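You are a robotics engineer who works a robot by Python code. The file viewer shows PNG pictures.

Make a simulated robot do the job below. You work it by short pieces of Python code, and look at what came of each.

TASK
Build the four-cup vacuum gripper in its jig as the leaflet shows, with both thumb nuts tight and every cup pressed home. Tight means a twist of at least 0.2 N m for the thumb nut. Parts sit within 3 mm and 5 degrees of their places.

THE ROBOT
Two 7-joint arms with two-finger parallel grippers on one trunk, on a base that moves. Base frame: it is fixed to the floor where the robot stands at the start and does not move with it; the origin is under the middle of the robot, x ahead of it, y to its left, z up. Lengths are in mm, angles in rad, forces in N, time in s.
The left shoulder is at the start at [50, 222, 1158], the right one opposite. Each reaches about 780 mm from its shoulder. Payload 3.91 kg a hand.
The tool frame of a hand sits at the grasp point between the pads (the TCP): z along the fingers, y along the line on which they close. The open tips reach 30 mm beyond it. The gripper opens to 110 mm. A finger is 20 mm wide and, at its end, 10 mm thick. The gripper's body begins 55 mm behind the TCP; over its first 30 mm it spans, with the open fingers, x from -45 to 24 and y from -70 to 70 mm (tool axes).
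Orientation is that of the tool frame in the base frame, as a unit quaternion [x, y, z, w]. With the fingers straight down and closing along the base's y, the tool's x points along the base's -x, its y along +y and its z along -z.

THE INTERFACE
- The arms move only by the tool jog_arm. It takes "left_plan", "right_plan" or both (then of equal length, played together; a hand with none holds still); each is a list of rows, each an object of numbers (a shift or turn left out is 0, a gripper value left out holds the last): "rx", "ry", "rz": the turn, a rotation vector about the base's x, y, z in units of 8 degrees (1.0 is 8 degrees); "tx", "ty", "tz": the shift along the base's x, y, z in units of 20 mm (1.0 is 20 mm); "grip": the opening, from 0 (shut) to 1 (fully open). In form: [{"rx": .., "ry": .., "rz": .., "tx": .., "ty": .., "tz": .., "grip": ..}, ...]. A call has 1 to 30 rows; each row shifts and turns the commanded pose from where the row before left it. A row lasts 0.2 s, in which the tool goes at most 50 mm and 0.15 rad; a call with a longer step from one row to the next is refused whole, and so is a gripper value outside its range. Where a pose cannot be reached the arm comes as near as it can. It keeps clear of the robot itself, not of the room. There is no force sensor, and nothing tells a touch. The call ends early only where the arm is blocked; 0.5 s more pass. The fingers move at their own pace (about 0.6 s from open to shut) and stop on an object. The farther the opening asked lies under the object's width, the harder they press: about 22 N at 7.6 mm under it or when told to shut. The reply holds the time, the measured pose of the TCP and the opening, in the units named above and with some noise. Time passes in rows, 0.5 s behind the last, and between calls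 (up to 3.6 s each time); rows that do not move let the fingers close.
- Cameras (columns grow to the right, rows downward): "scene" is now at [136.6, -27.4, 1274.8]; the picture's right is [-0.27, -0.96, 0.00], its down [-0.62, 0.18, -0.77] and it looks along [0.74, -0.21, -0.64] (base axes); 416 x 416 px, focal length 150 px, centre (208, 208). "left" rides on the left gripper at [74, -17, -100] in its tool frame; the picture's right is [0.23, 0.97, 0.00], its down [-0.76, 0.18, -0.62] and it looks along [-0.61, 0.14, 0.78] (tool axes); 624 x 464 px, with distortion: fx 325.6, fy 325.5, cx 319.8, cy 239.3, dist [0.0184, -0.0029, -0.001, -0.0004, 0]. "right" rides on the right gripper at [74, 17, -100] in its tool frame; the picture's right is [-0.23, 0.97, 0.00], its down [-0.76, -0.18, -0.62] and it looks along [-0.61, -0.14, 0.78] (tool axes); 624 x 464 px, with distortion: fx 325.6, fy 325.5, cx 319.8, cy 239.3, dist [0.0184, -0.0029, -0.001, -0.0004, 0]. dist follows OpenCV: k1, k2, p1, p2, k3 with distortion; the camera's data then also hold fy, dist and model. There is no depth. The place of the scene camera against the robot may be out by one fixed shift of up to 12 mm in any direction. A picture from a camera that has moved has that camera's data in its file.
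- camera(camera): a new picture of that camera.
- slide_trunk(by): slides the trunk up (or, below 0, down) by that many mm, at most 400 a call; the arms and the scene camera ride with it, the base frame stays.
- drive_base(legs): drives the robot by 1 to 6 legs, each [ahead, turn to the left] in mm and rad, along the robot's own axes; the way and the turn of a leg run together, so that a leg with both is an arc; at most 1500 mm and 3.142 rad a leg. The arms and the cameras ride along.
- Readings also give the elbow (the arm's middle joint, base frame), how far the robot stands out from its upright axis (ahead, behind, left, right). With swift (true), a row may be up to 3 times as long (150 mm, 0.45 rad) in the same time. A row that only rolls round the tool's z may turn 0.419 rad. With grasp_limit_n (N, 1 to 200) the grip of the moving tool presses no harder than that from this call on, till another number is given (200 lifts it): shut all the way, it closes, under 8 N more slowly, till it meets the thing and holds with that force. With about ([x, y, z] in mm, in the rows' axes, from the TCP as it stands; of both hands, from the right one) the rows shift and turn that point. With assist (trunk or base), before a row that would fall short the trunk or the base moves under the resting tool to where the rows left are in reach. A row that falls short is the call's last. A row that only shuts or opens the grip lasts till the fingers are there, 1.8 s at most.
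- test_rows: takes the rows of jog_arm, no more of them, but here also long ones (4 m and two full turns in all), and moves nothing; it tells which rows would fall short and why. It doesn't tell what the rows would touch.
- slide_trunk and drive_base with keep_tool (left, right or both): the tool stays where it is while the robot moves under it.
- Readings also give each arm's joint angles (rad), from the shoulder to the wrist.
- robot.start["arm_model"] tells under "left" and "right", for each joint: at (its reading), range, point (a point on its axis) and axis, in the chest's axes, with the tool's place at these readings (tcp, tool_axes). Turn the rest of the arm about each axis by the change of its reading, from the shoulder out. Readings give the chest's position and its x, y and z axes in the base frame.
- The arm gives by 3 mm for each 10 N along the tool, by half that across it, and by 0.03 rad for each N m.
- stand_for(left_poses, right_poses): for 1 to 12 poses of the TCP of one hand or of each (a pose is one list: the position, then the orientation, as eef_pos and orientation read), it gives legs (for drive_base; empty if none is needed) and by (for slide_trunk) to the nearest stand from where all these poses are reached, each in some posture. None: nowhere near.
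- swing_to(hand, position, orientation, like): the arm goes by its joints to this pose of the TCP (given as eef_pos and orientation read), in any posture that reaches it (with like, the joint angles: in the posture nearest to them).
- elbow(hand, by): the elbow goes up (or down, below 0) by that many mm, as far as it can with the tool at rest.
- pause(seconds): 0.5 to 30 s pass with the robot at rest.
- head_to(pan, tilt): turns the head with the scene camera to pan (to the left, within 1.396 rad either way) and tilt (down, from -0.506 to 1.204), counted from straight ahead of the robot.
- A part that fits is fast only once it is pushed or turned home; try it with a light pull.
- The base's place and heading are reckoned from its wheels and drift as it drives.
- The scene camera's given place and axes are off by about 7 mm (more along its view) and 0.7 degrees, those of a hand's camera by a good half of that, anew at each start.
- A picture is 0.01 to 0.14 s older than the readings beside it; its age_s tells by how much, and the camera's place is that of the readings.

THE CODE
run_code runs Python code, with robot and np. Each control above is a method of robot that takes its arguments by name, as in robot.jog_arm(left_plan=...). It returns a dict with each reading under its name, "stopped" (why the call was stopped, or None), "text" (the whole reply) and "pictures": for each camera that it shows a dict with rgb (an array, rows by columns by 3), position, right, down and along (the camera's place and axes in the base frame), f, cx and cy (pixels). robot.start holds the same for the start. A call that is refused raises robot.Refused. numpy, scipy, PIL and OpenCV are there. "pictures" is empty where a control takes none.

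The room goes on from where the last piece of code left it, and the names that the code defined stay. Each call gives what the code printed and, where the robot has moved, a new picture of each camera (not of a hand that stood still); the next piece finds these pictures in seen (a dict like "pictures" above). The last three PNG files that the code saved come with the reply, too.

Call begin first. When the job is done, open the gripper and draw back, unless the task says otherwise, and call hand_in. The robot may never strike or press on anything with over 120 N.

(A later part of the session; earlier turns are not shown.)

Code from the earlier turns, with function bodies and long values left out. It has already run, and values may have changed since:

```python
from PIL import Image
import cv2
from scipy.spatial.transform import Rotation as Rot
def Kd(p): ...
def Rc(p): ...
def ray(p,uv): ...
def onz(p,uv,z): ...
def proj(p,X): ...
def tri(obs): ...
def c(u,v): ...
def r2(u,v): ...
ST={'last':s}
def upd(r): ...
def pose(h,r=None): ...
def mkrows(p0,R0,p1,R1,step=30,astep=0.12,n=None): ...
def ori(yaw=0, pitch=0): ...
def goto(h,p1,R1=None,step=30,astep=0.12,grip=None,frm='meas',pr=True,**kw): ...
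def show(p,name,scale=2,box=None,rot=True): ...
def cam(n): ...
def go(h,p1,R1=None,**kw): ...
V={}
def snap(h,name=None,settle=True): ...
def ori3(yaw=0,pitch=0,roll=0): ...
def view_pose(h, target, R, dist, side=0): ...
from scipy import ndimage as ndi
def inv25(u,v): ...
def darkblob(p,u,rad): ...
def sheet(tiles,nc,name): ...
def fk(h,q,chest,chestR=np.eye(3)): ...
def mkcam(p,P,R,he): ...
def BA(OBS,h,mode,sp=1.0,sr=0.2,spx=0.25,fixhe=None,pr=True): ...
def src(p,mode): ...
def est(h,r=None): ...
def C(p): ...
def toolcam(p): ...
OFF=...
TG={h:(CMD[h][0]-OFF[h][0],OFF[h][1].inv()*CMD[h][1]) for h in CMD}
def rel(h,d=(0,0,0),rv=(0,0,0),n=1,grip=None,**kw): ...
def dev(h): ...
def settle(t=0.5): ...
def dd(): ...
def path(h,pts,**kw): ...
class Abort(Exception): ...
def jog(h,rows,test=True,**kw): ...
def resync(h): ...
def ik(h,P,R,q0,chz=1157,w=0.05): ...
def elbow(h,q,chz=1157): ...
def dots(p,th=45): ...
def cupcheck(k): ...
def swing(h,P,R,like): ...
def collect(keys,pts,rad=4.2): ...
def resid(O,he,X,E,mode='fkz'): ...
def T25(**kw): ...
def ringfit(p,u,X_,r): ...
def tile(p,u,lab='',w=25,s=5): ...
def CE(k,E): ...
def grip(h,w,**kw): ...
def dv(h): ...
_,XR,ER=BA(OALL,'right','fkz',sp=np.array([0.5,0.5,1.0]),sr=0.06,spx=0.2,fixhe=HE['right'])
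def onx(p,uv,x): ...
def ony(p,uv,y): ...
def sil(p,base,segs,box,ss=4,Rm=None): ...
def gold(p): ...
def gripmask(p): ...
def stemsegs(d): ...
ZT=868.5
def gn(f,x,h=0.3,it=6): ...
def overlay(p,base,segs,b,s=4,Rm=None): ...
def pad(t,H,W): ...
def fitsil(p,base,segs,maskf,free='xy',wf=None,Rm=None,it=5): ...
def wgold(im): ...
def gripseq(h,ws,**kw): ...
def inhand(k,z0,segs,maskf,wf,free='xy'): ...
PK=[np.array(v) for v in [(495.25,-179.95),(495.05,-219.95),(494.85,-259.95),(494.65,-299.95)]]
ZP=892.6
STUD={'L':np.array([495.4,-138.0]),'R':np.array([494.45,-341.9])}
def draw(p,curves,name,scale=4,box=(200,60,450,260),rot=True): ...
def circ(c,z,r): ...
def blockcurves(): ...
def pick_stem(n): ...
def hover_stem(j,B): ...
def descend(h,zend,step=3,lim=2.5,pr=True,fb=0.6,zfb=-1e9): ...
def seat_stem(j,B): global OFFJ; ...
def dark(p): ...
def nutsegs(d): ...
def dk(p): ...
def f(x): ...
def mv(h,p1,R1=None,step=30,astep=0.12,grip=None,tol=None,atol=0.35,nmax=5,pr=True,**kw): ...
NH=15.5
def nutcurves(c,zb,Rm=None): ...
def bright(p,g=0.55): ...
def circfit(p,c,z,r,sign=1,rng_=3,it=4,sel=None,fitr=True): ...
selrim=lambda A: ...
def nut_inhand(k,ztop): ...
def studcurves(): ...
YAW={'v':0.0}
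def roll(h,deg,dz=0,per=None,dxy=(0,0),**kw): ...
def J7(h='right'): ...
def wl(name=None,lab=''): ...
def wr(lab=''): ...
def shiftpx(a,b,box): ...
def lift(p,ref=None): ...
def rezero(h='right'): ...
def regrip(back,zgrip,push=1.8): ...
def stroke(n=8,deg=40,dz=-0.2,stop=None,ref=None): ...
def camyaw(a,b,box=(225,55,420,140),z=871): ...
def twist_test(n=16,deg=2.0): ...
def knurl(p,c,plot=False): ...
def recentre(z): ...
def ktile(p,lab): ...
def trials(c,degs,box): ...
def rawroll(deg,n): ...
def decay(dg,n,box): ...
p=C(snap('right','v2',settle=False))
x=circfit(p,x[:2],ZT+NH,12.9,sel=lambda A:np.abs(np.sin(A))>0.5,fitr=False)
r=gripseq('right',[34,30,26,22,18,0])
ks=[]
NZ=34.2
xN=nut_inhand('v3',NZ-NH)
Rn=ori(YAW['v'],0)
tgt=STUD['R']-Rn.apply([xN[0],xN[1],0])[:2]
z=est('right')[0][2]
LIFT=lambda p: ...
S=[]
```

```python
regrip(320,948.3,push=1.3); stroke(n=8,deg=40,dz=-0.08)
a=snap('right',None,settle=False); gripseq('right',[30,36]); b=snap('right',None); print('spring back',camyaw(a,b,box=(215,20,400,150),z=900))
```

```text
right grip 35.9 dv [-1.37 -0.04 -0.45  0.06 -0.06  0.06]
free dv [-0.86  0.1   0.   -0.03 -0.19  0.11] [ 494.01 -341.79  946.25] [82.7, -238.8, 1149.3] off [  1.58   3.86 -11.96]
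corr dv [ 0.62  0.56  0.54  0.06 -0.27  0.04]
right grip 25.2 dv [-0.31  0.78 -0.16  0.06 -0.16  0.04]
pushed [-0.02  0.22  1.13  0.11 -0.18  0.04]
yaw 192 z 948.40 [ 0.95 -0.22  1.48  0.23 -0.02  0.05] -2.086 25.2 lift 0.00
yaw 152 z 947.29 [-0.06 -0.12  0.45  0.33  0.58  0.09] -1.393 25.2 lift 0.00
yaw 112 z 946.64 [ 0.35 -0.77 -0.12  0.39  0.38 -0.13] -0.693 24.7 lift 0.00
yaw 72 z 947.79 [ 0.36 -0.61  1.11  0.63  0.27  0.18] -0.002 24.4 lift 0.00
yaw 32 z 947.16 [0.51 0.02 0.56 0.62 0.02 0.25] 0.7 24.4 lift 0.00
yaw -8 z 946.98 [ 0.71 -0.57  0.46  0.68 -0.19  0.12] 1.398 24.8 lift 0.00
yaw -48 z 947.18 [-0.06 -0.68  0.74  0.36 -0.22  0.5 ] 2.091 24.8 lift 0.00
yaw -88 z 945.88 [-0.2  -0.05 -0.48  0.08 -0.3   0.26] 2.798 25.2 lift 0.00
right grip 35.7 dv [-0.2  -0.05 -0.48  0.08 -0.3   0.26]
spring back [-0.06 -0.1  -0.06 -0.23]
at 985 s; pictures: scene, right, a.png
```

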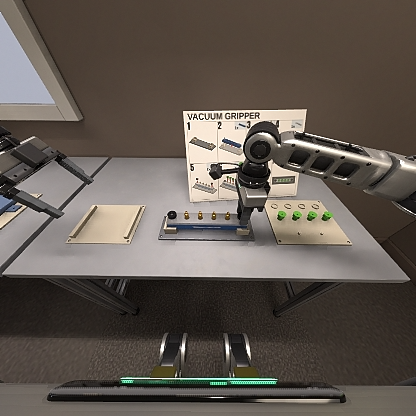

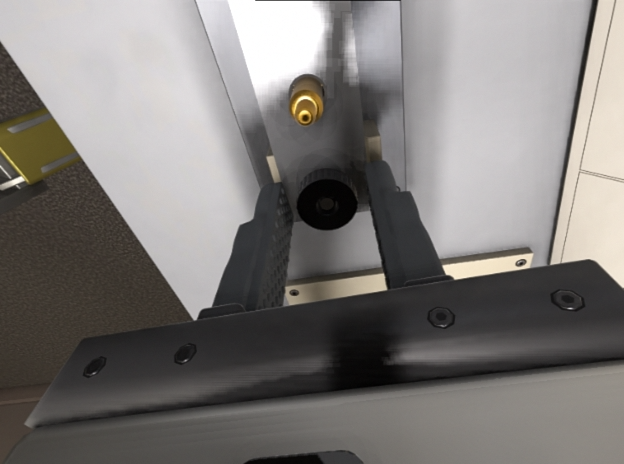

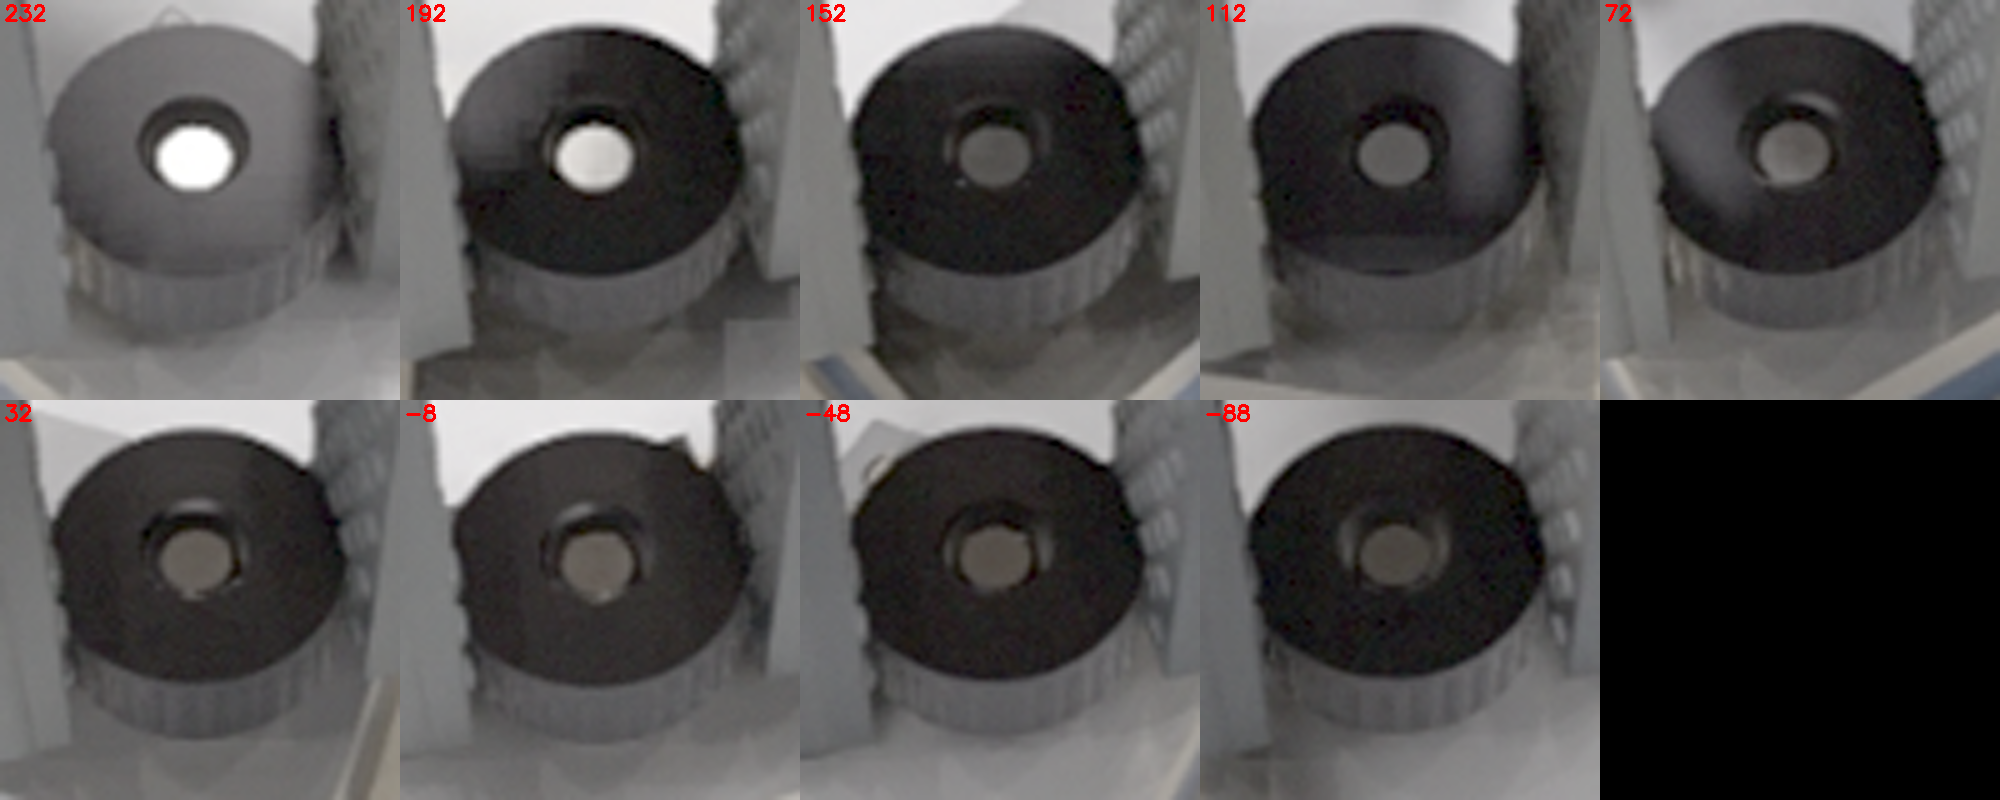

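```python
roll('right',72-YAW['v']); recentre(947.5); p=snap('right',None); x,sp0=knurl(p,STUD['R']); print(x,{n:round(abs(v)) for n,v in sp0.items() if 24<n<35})
show(p,'b.png',2,(0,0,624,330))
ts=[ktile(p,'ref')]
for dg,n in [(8,2),(12,3),(7,2),(16,3),(10,2)]:
    decay(dg,n,(215,20,440,140)); p=snap('right',None,settle=False); x,sp=knurl(p,STUD['R']); print('nut turned %.2f deg'%(-np.degrees(np.angle(sp[29]/sp0[29]))/29)); ts.append(ktile(p,str(dg)))
sheet(ts,3,'a.png')
```

```text
centred [ 0.73 -0.8   0.26  0.51  0.5   0.06] [ 495.59 -342.69  947.76]
[ 494.95 -343.16   12.9 ] {25: 69, 26: 68, 27: 54, 28: 29, 29: 13, 30: 42, 31: 69, 32: 83, 33: 83, 34: 71}
right grip 24.7 dv [ 0.22 -0.57  0.31  0.52  0.49  0.29]
right grip 36.2 dv [ 0.04 -0.36 -0.3   0.53  0.31  0.21]
  twist 8 t 992.0 spring [-0.36  0.07 -0.06  0.14] ~0.21 Nm dJ7 0.001
  twist 8 t 992.5 spring [-0.03  0.03 -0.04  0.14] ~0.02 Nm dJ7 0.000
  twist 8 t 994.0 spring [ 0.01  0.04 -0.03  0.11] ~-0.01 Nm dJ7 0.000
nut turned 0.81 deg
right grip 24.7 dv [ 0.04 -0.36 -0.3   0.53  0.31  0.29]
right grip 36.5 dv [-0.05 -0.42  0.1   0.61  0.37  0.13]
  twist 12 t 999.5 spring [-0.06 -0.03 -0.05  0.23] ~0.03 Nm dJ7 0.000
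  twist 12 t 1000.0 spring [-0.01  0.   -0.03  0.18] ~0.01 Nm dJ7 0.000
  twist 12 t 1001.5 spring [-0.02 -0.01 -0.05  0.23] ~0.01 Nm dJ7 0.000
nut turned 0.23 deg
right grip 24.8 dv [-0.4   0.36  0.11  0.65  0.49  0.11]
right grip 36.2 dv [-0.57  0.55 -0.49  0.67  0.31  0.11]
  twist 7 t 1007.4 spring [-0.86  0.06 -0.09  0.08] ~0.50 Nm dJ7 0.010
  twist 7 t 1007.9 spring [-0.52  0.03 -0.08  0.06] ~0.30 Nm dJ7 0.010
  twist 7 t 1009.4 spring [-0.46  0.03 -0.08  0.13] ~0.27 Nm dJ7 0.008
nut turned -1.37 deg
right grip 24.5 dv [-0.36 -0.4   1.24  0.51  0.3   0.26]
right grip 36.0 dv [-0.75 -0.3   0.46  0.5   0.39  0.29]
  twist 16 t 1015.2 spring [-0.38 -0.74 -0.38  0.32] ~0.22 Nm dJ7 0.000
  twist 16 t 1015.7 spring [-0.03 -0.81 -0.34  0.33] ~0.02 Nm dJ7 -0.002
  twist 16 t 1017.2 spring [-0.03 -0.85 -0.34  0.45] ~0.02 Nm dJ7 -0.002
nut turned -0.92 deg
right grip 24.7 dv [-0.6  -0.12  0.44  0.4   0.43  0.1 ]
right grip 36.2 dv [-0.26 -0.06  0.5   0.44  0.69 -0.03]
  twist 10 t 1022.7 spring [-0.86 -0.44  0.16 -0.52] ~0.50 Nm dJ7 0.005
  twist 10 t 1023.2 spring [-0.56 -0.45  0.12 -0.46] ~0.33 Nm dJ7 0.003
  twist 10 t 1024.7 spring [-0.54 -0.45  0.12 -0.45] ~0.31 Nm dJ7 0.003
nut turned -1.88 deg
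at 1028 s; pictures: scene, right, b.png, a.png
```

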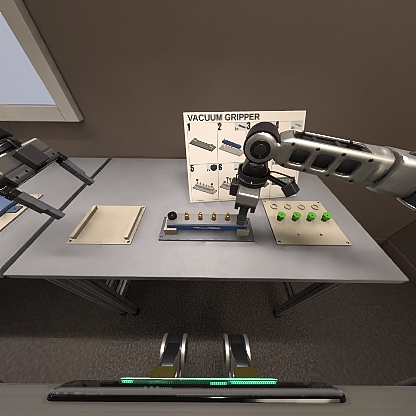

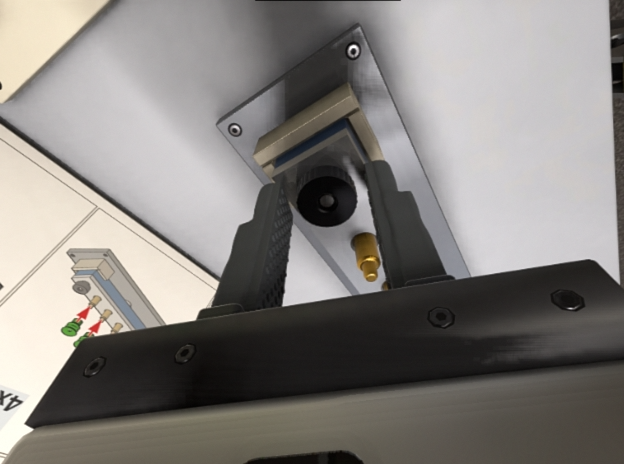

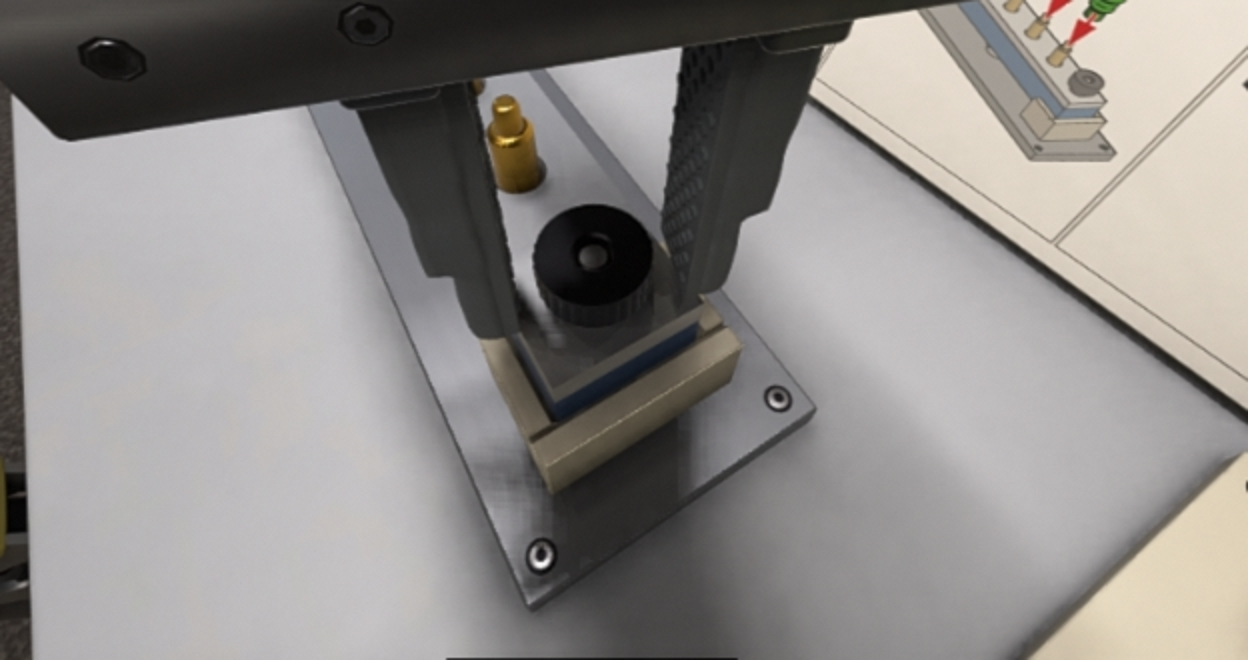

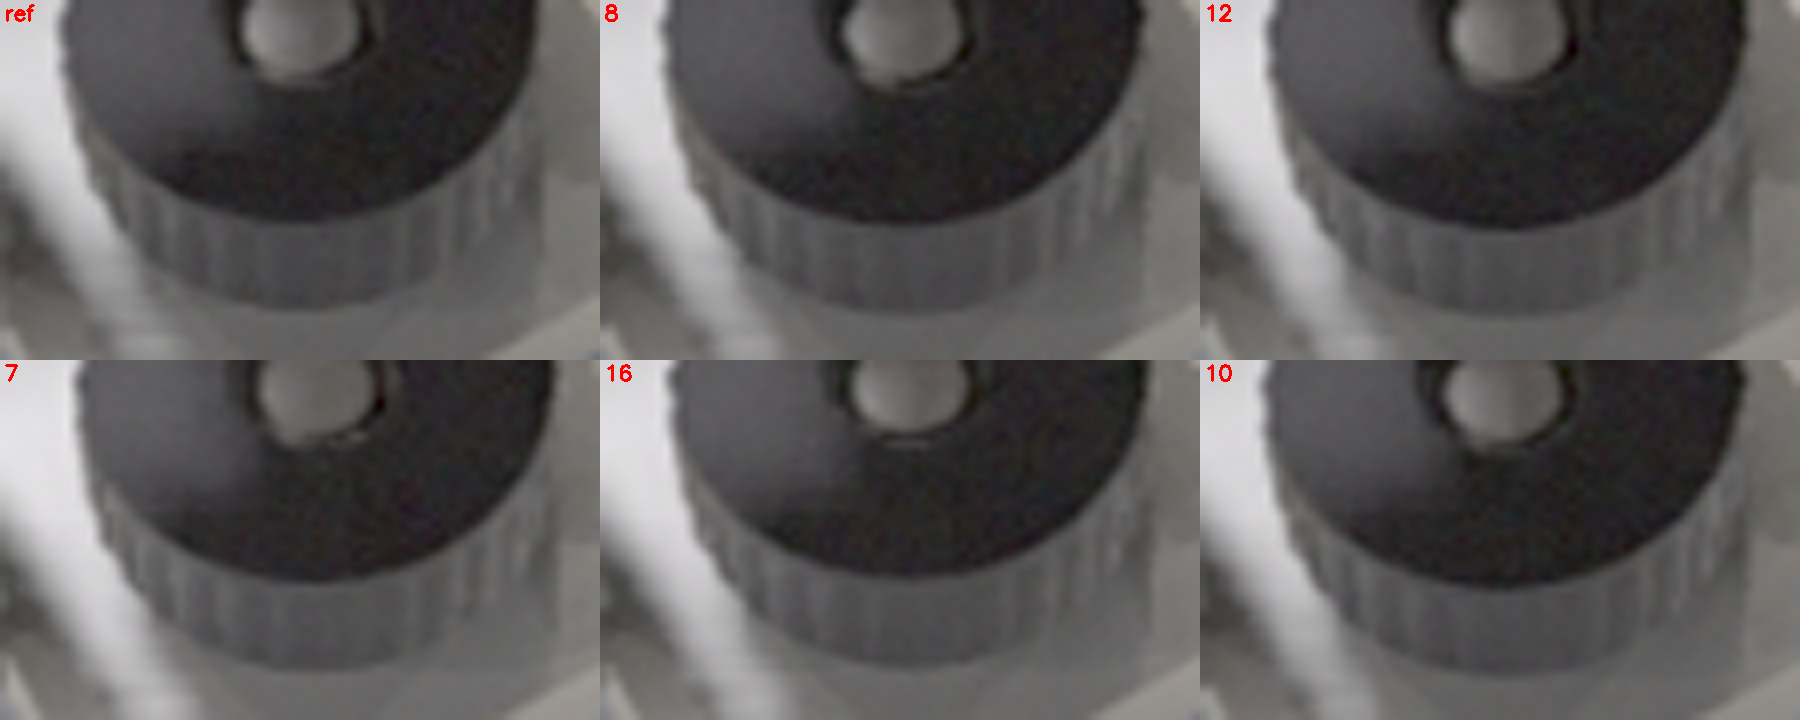

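```python
mv('right',[*TG['right'][0][:2],1000],ori(YAW['v'],0),step=12)
mv('right',[*STUD['L'],1000],ori(YAW['v'],0),tol=1.0,atol=0.25)
roll('right',160-YAW['v'])
mv('right',[*STUD['L'],968],ori(160,0),tol=0.7,atol=0.3)
p=C(snap('right',None,settle=False)); x,_=knurl(p,STUD['L']); print(x); assert np.abs(x[:2]-STUD['L']).max()<2
mv('right',[*STUD['L'],947.5],step=6,tol=0.6)
p=snap('right',None); x,sp0=knurl(p,STUD['L']); ts=[ktile(p,'ref')]
def trial(dg,n,box):
    gripseq('right',[30,26,22,18,0]); rawroll(-dg,n); settle(1.0); j=J7(); a=snap('right',None,settle=False)
    gripseq('right',[30,36]); b=snap('right',None); sb=camyaw(a,b,box=box); print('  twist',dg,'spring',sb,'~%.2f Nm'%(-np.radians(sb[0])/0.03),'dJ7 %.3f'%(J7()-j))
for dg,n in [(6,2),(9,2),(5,2),(11,3),(7,2)]:
    trial(dg,n,(215,20,440,140)); p=snap('right',None,settle=False); x,sp=knurl(p,STUD['L']); print('nut turned %.2f deg'%(-np.degrees(np.angle(sp[29]/sp0[29]))/29)); ts.append(ktile(p,str(dg)))
    roll('right',dg-3)
sheet(ts,3,'a.png')
```

```text
right est [ 494.64 -341.7  1001.14] err [-0.23  0.19  1.14] rot [0.39 0.37 0.13] off [  1.54   3.81 -10.97] it 0 grip 36.2 t 1029.5
right est [ 495.86 -136.81  999.63] err [-0.24  0.84 -0.37] rot [-0.06 -0.11  0.08] off [ -0.07   4.42 -12.29] it 2 grip 36.2 t 1033.9
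right est [ 495.68 -137.72  968.6 ] err [-0.42 -0.07  0.6 ] rot [ 0.18 -0.04  0.12] off [ -0.12   3.51 -12.07] it 3 grip 36.2 t 1040.0
[ 496.5  -137.67   12.9 ]
right est [ 496.65 -137.41  948.19] err [0.55 0.24 0.69] rot [-0.27 -0.1   0.08] off [  0.73   3.48 -13.04] it 1 grip 36.2 t 1042.8
right grip 24.8 dv [ 0.28  0.33  0.72 -0.27 -0.1   0.13]
right grip 35.6 dv [ 0.31  0.56  0.6  -0.16 -0.08 -0.23]
  twist 6 spring [-0.42  0.15  0.06  0.92] ~0.24 Nm dJ7 0.008
nut turned -0.13 deg
right grip 24.7 dv [-0.11  0.15  0.67 -0.15 -0.1  -0.25]
right grip 35.7 dv [-0.36 -0.85  0.49  0.01 -0.08 -0.1 ]
  twist 9 spring [-0.34  0.08 -0.53  1.42] ~0.20 Nm dJ7 0.009
nut turned 0.23 deg
right grip 24.9 dv [ 0.03 -0.39 -0.4   0.05 -0.15 -0.04]
right grip 35.6 dv [-0.62 -0.38  0.41 -0.14 -0.11  0.05]
  twist 5 spring [-0.46  0.24 -1.8   2.25] ~0.26 Nm dJ7 0.007
nut turned 0.21 deg
right grip 24.4 dv [-0.15  0.12  0.32 -0.02 -0.18  0.12]
right grip 36.4 dv [ 0.09 -0.12 -0.67 -0.19 -0.09  0.33]
  twist 11 spring [ 0.02  0.79  0.31 -1.2 ] ~-0.01 Nm dJ7 -0.004
nut turned 0.50 deg
right grip 24.8 dv [ 0.58 -0.65 -1.05 -0.14 -0.06 -0.09]
right grip 36.5 dv [ 0.47 -0.48 -0.73 -0.09 -0.16 -0.27]
  twist 7 spring [-0.36 -0.   -0.12  0.84] ~0.21 Nm dJ7 0.009
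nut turned 0.52 deg
at 1078 s; pictures: scene, right, a.png
```

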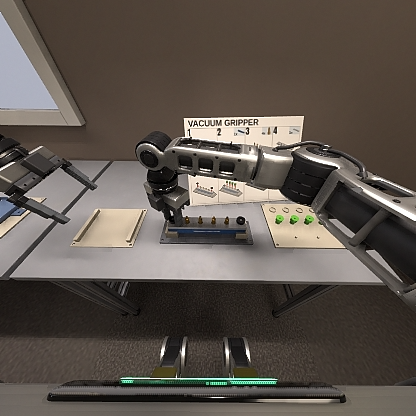

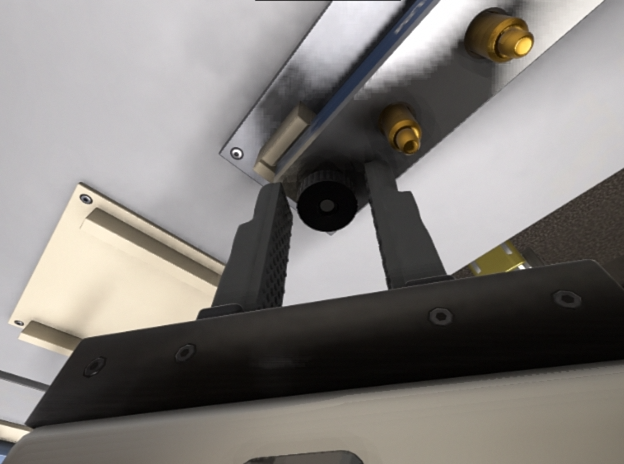

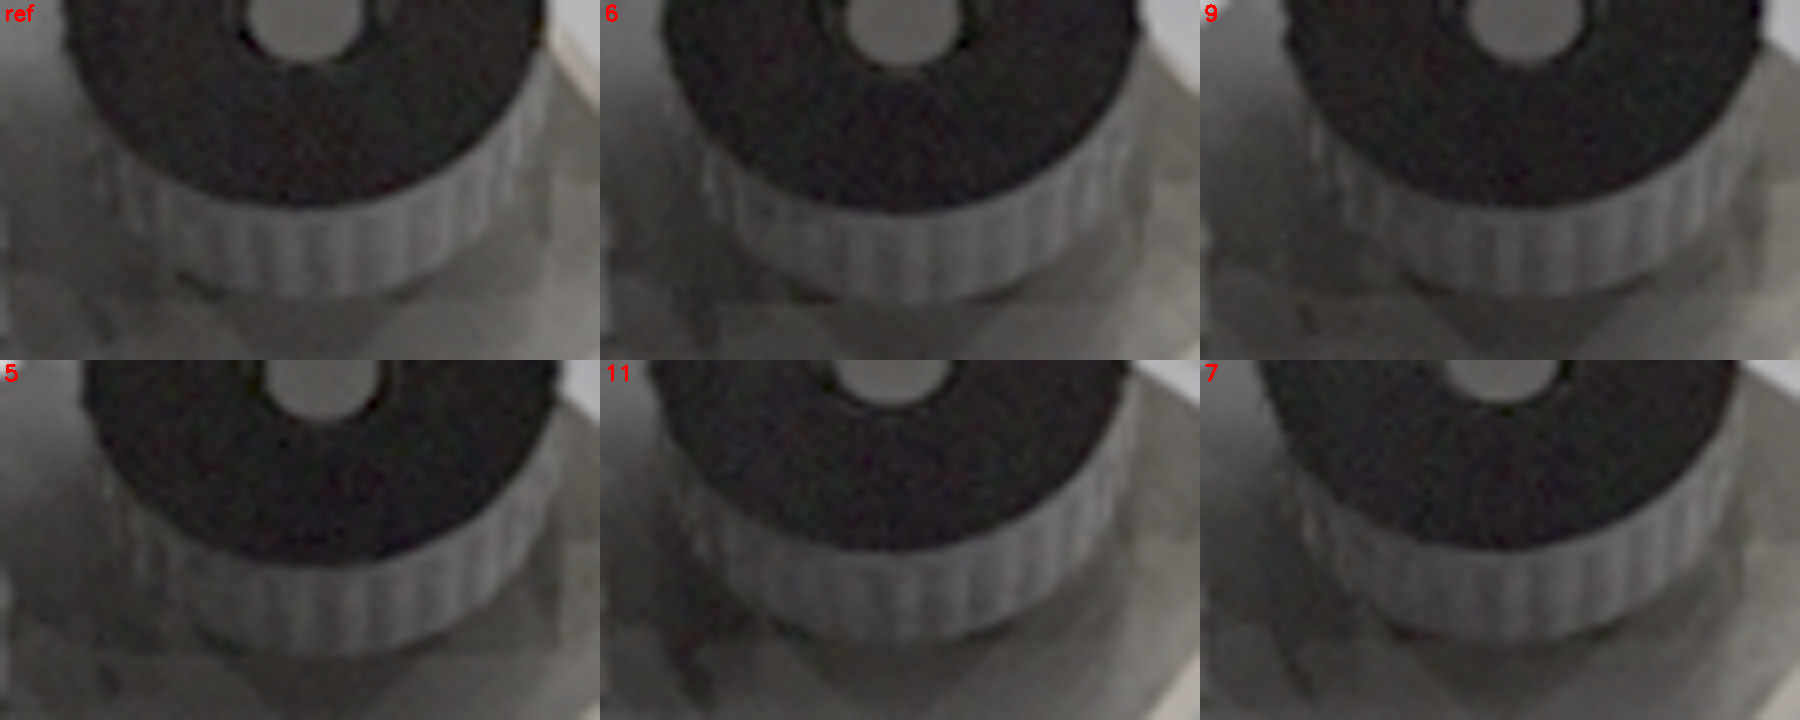

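```python
mv('right',[*TG['right'][0][:2],1005],ori(YAW['v'],0),step=12)
roll('right',90-YAW['v'])
r=upd(robot.elbow(hand='right',by=70)); settle(); print(ST['last']['right_elbow'],ST['last']['chest position'])
mv('right',[495,-200,1005],ori(90,0),grip=70,tol=1.2); snap('right','x0',settle=False)
mv('right',[495,-270,1005],ori(90,0)); snap('right','x1',settle=False)
mv('right',[500,-240,1010],ori(0,0),grip=110); snap('right','x2',settle=False)
mv('right',[470,-240,985],ori(0,25)); snap('right','x3',settle=False)
show(V['x3'],'b.png',2.5,(0,0,624,330))
def green(p):
    im=p['rgb'].astype(np.float32); s_=(im[...,1]-0.5*(im[...,0]+im[...,2]))/(im[...,1]+12)
    m=np.clip((s_-0.08)/0.28,0,1); return np.maximum(m,ndi.binary_erosion(ndi.binary_fill_holes(m>0.5),iterations=2))
p=CE('k4',ER); c=XR['cup0']
cv_=[(np.array([[c[0],c[1]+y,ZT+z] for y in np.arange(-15,15.1,1)]),(255,0,255)) for z in [0,5,10,15,20,25]]
draw(p,cv_,'a.png',scale=14,box=(65,175,135,235))
```

```text
right est [ 495.51 -138.22 1003.42] err [-0.59 -0.57 -1.58] rot [-0.15 -0.06  0.06] off [  0.73   3.48 -13.04] it 0 grip 36.5 t 1079.6
[420.7, -414.3, 1219.0] [83.1, -239.0, 1157.2]
right est [ 494.39 -200.3  1004.33] err [-0.61 -0.3  -0.67] rot [ 0.18  0.12 -0.07] off [ -0.29   4.36 -12.7 ] it 1 grip 70.3 t 1085.5
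right est [ 491.34 -270.61 1004.45] err [-3.66 -0.61 -0.55] rot [ 0.17  0.18 -0.08] off [ -0.29   4.36 -12.7 ] it 0 grip 70.3 t 1087.1
right est [ 498.79 -239.99 1009.33] err [-1.21  0.01 -0.67] rot [ 0.29 -0.22 -0.07] off [ -0.29   4.36 -12.7 ] it 0 grip 110.1 t 1090.7
right est [ 468.93 -240.49  984.96] err [-1.07 -0.49 -0.04] rot [ 0.26 -0.65 -0.03] off [ -0.29   4.36 -12.7 ] it 0 grip 110.1 t 1092.3
at 1092 s; pictures: scene, right, b.png, a.png
```

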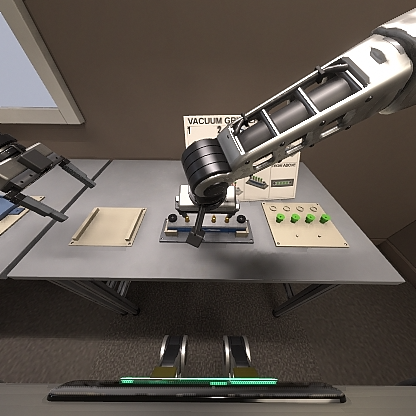

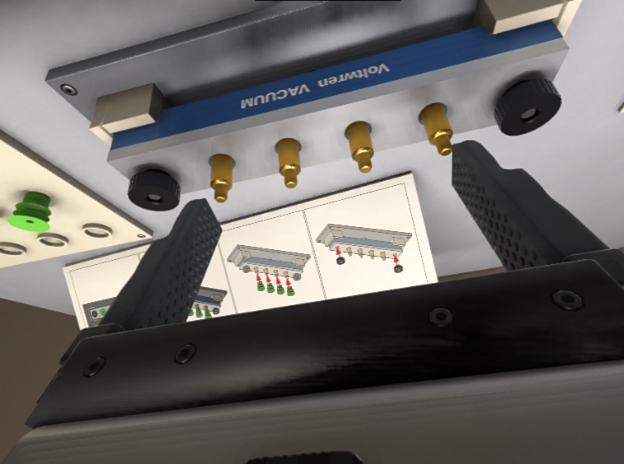

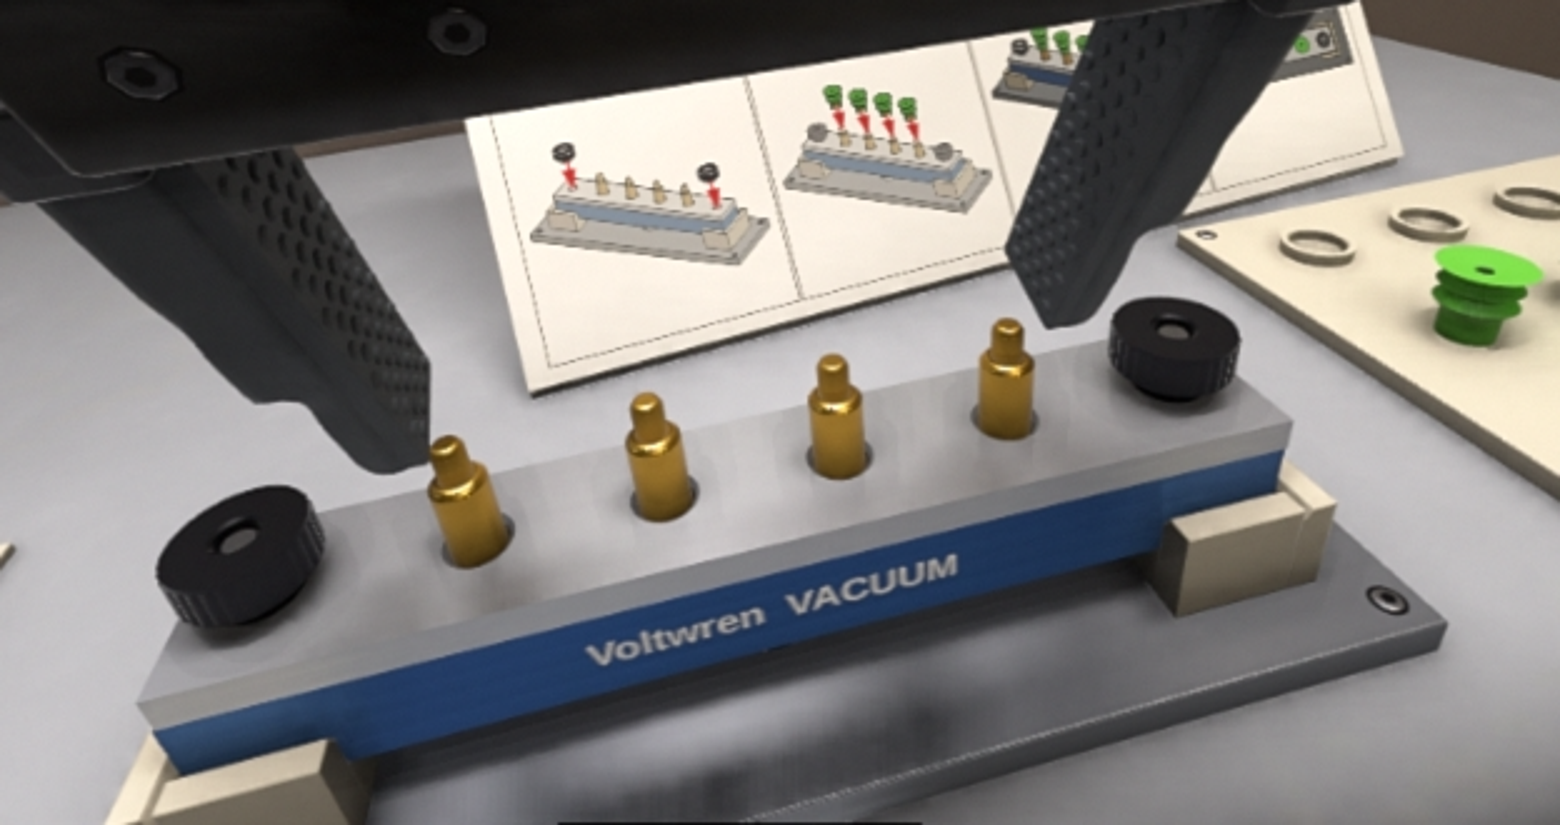

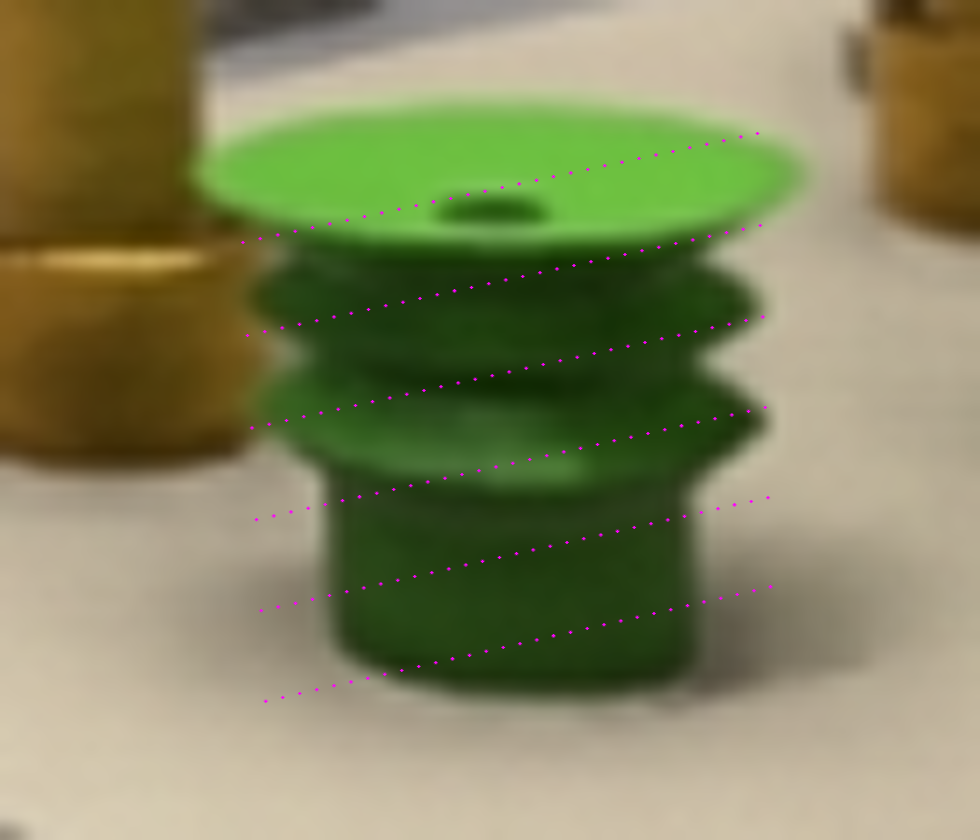

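```python
upsegs=[(21.8,5.55,38.5,5.55),(38.5,5.55,39.5,4.55),(39.5,3.05,47.3,3.05),(47.3,3.05,48.3,2.05)]
def gold2(p):
    im=p['rgb'].astype(np.float32); s_=(im[...,0]-im[...,2])/(im[...,0]+10)
    m=np.clip((s_-0.15)/0.35,0,1)*(im[...,0]>im[...,1]); return np.maximum(m,ndi.binary_erosion(ndi.binary_fill_holes(m>0.5),iterations=1))
TIP=[];ts=[]
for j in range(4):
    o=[]
    for k in ['x0','x1','x2','x3']:
        p=C(k); u=proj(p,[*PK[j],935])
        if not(5<u[1]<230) or (k=='x3' and 0): continue
        B,x,t=fitsil(p,np.r_[PK[j]+[0.5,0.2],ZP],upsegs,gold2,wf=wgold); o.append(B[:2]); print(j,k,B[:2]); ts.append(pad(t[::-1,::-1][:420],420,300))
    TIP.append(np.mean(o,0))
print(TIP); sheet(ts,6,'b.png')
def cupsegs(d):
    rn,hn,rb,z1,z2,rw,rl,hl=d
    return [(0,rn,hn,rn),(hn,rw,z1,rb),(z1,rb,(z1+z2)/2,rw),((z1+z2)/2,rw,z2,rb),(z2,rb,z2+(z2-z1)/2,rw),(z2+(z2-z1)/2,rw,hl,rl)]
items=[]
for k in ['d4','d5','d6','d8','j4','k4','r0','j1']:
    p=CE(k,ER)
    for n in ['cup0']:
        u=proj(p,np.vstack([circ(XR[n],ZT,15),circ(XR[n],ZT+28,16)])); b=tuple(np.clip(np.r_[u.min(0),u.max(0)].astype(int),[0,2,0,0],[624,464,624,464])); items.append((p,n,b,green(p)[b[1]:b[3],b[0]:b[2]]))
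f=lambda x:np.concatenate([(sil(p,np.r_[XR[n][:2],ZT],cupsegs(x),b)-G).ravel() for p,n,b,G in items])
CD=gn(f,[8,9.5,11,13,19.5,8.5,13,26],it=5); print(CD)
sheet([pad(overlay(p,np.r_[XR[n][:2],ZT],cupsegs(CD),b,s=4),400,350) for p,n,b,G in items],4,'a.png')
```

```text
0 x0 [ 496.16 -181.52]
0 x2 [ 494.95 -180.48]
0 x3 [ 494.43 -180.82]
1 x0 [ 496.01 -221.42]
1 x1 [ 495.65 -221.26]
1 x2 [ 494.59 -220.34]
1 x3 [ 494.25 -220.52]
2 x0 [ 495.88 -260.55]
2 x1 [ 495.21 -261.24]
2 x2 [ 494.13 -260.04]
2 x3 [ 493.79 -260.18]
3 x1 [ 494.84 -301.04]
3 x2 [ 493.89 -299.82]
3 x3 [ 493.4  -299.88]
[array([ 495.18, -180.94]), array([ 495.12, -220.89]), array([ 494.75, -260.5 ]), array([ 494.04, -300.25])]
[ 7.74  9.91 11.05 12.65 19.13  8.26 13.15 26.17]
at 1092 s; pictures: b.png, a.png
```

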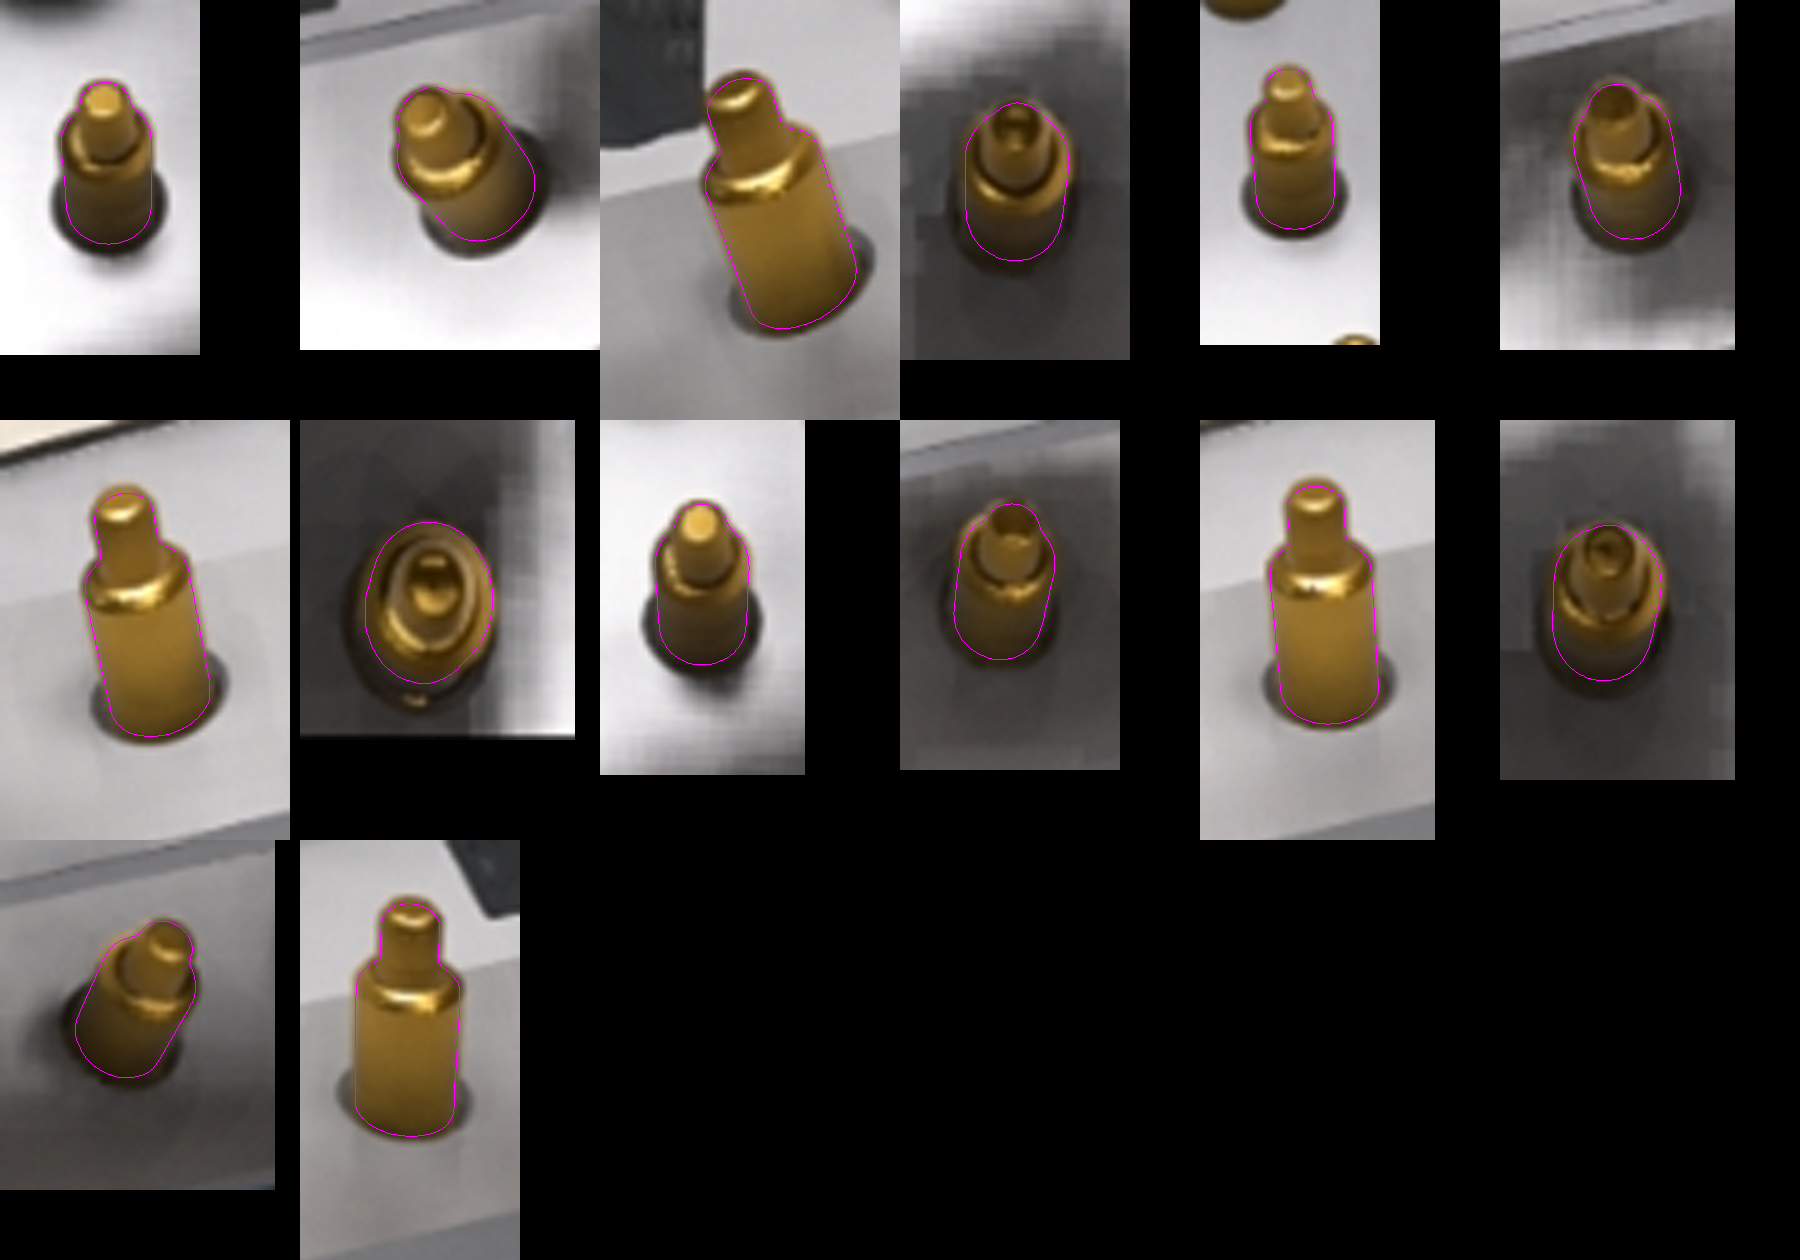

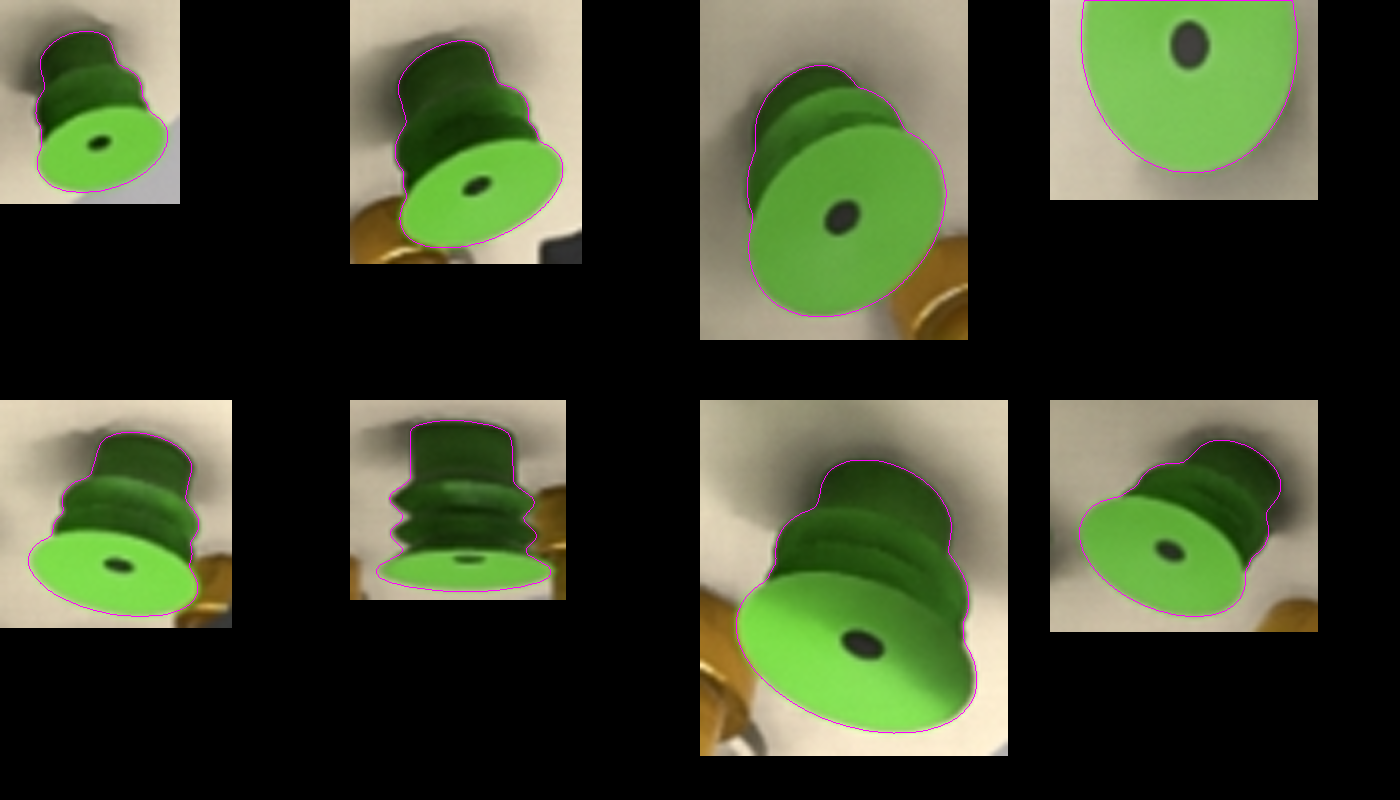

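```python
TIP=[np.array(v) for v in [(496.1,-180.4),(495.8,-220.3),(495.4,-260.2),(494.8,-300.1)]]
CS=cupsegs(CD); ZD=23.9
def wgreen(im): return ~ndi.binary_dilation((im.max(2)<120)&(im.max(2)-im.min(2)<14),iterations=2)
def cupdot(p,c,z):
    ws=[onz(p,d,z) for d in dots(p)]; return min(ws,key=lambda w:np.linalg.norm(w[:2]-c))
def pick_cup(n):
    c=XR[n][:2]
    mv('right',[500,-400,1015],ori(60,0),grip=42,pr=False)
    OFF['right']=(np.r_[2.6,4.0,OFF['right'][0][2]],OFF['right'][1])
    mv('right',[*c,990],ori(90,0),pr=False)
    mv('right',[*c,945],ori(90,0),tol=0.7,atol=0.25)
    p=C(snap('right',n+'a',settle=False)); w=cupdot(p,c,ZT+ZD); print('seen',w); assert np.abs(w[:2]-c).max()<2.5
    mv('right',[*w[:2],906],step=8,tol=0.6,atol=0.3)
    p=C(snap('right',n+'b',settle=False)); w=cupdot(p,c,ZT+ZD); print('cup-tcp',w-est('right')[0]); assert np.abs(w-est('right')[0])[:2].max()<2
    r=gripseq('right',[36,31,27,23,19,0]); zg=est('right')[0][2]-ZT; snap('right',n+'c',settle=False)
    for i in range(3): rel('right',(0,0,4),n=2); settle(); print(dv('right'))
    mv('right',[*TG['right'][0][:2],960],step=10,pr=False)
    p=toolcam(snap('right',n+'d',settle=False)); w=cupdot(p,np.zeros(2),zg-ZD)
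    B,x,t=fitsil(p,np.array([w[0],w[1],zg]),CS,green,free='xyb',wf=wgreen,Rm=Rot.from_euler('y',180,degrees=True)); print('dot in hand',w,'fit base',B,'tilt',x[2],'grip',ST['last']['right_grip_width'])
    sheet([pad(t[::-1,::-1],600,600)]+[pad(cv2.resize(V[n+k]['rgb'][140:260,266:386],None,fx=5,fy=5,interpolation=cv2.INTER_CUBIC)[::-1,::-1],600,600) for k in 'bc'],3,'b.png')
    return B,w
BC,wC=pick_cup('cup0')
```

```text
right est [ 534.22 -485.22  944.72] err [ 0.17 -0.51 -0.28] rot [-0.14  0.21 -0.09] off [  1.56   4.77 -13.29] it 2 grip 41.5 t 1100.2
seen [ 534.34 -484.6   892.4 ]
right est [ 534.24 -484.53  905.69] err [-0.1   0.07 -0.31] rot [ 0.21 -0.27 -0.06] off [  1.39   6.22 -14.38] it 2 grip 41.5 t 1103.9
cup-tcp [ -0.4  -50.86 -13.29]
Traceback (most recent call last):
  File "code92", line 23, in <module>
    BC,wC=pick_cup('cup0')
          ~~~~~~~~^^^^^^^^
  File "code92", line 15, in pick_cup
    p=C(snap('right',n+'b',settle=False)); w=cupdot(p,c,ZT+ZD); print('cup-tcp',w-est('right')[0]); assert np.abs(w-est('right')[0])[:2].max()<2
                                                                                                           ^^^^^^^^^^^^^^^^^^^^^^^^^^^^^^^^^^^^^
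AssertionError
at 1104 s; pictures: scene, right
```

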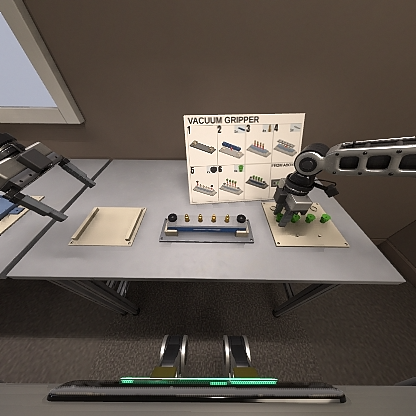

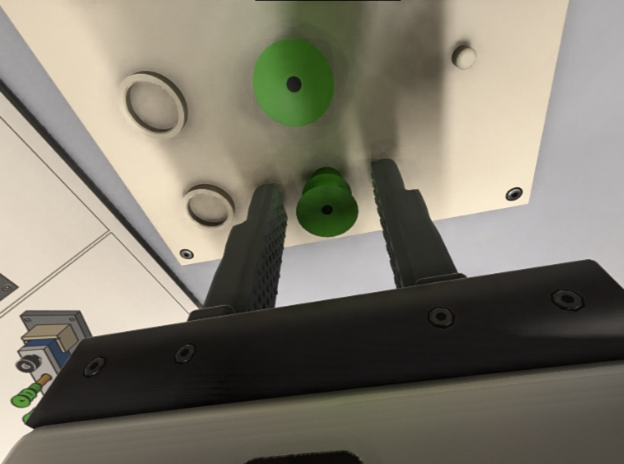

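```python
def cupdot(p,c,z):
    ws=[onz(p,d,z) for th in (45,25,15) for d in dots(p,th)]; ws=[w for w in ws if np.linalg.norm(w[:2]-c)<5]
    return np.median(ws,0)
def grab_cup(n):
    c=XR[n][:2]
    p=C(snap('right',n+'b',settle=False)); w=cupdot(p,c,ZT+ZD); print('cup-tcp',w-est('right')[0]); assert np.abs(w-est('right')[0])[:2].max()<2
    r=gripseq('right',[36,31,27,23,19,0]); zg=est('right')[0][2]-ZT; snap('right',n+'c',settle=False)
    for i in range(3): rel('right',(0,0,4),n=2); settle(); print(dv('right'))
    mv('right',[*TG['right'][0][:2],960],step=10,pr=False)
    p=toolcam(snap('right',n+'d',settle=False)); w=cupdot(p,np.zeros(2),zg-ZD)
    B,x,t=fitsil(p,np.array([w[0],w[1],zg]),CS,green,free='xyb',wf=wgreen,Rm=Rot.from_euler('y',180,degrees=True)); print('dot in hand',w,'fit base',B,'tilt',x[2],'grip',ST['last']['right_grip_width'])
    sheet([pad(t[::-1,::-1],600,600)]+[pad(cv2.resize(bright(V[n+k],0.7)['rgb'][140:260,266:386],None,fx=5,fy=5,interpolation=cv2.INTER_CUBIC)[::-1,::-1],600,600) for k in 'bd'],3,'b.png')
    return B,w
def pick_cup(n):
    c=XR[n][:2]
    mv('right',[500,-400,1015],ori(60,0),grip=42,pr=False)
    mv('right',[*c,990],ori(90,0),pr=False)
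    mv('right',[*c,945],ori(90,0),tol=0.7,atol=0.25)
    p=C(snap('right',n+'a',settle=False)); w=cupdot(p,c,ZT+ZD); print('seen',w); assert np.abs(w[:2]-c).max()<2.5
    mv('right',[*w[:2],906],step=8,tol=0.6,atol=0.3)
    return grab_cup(n)
BC,wC=grab_cup('cup0')
```

```text
cup-tcp [  0.03  -0.52 -13.29]
right grip 24.4 dv [ 0.21  0.78  0.27  0.13 -0.32 -0.03]
[-0.05  0.29 -0.22  0.16 -0.29 -0.05]
[ 0.48  1.46 -0.59  0.21 -0.41 -0.06]
[-0.86  1.12 -0.45  0.16 -0.3  -0.15]
dot in hand [ 0.39 -0.03 13.87] fit base [ 0.43 -0.4  37.77] tilt -1.2098493574885651 grip 24.4
at 1111 s; pictures: scene, right, b.png
```

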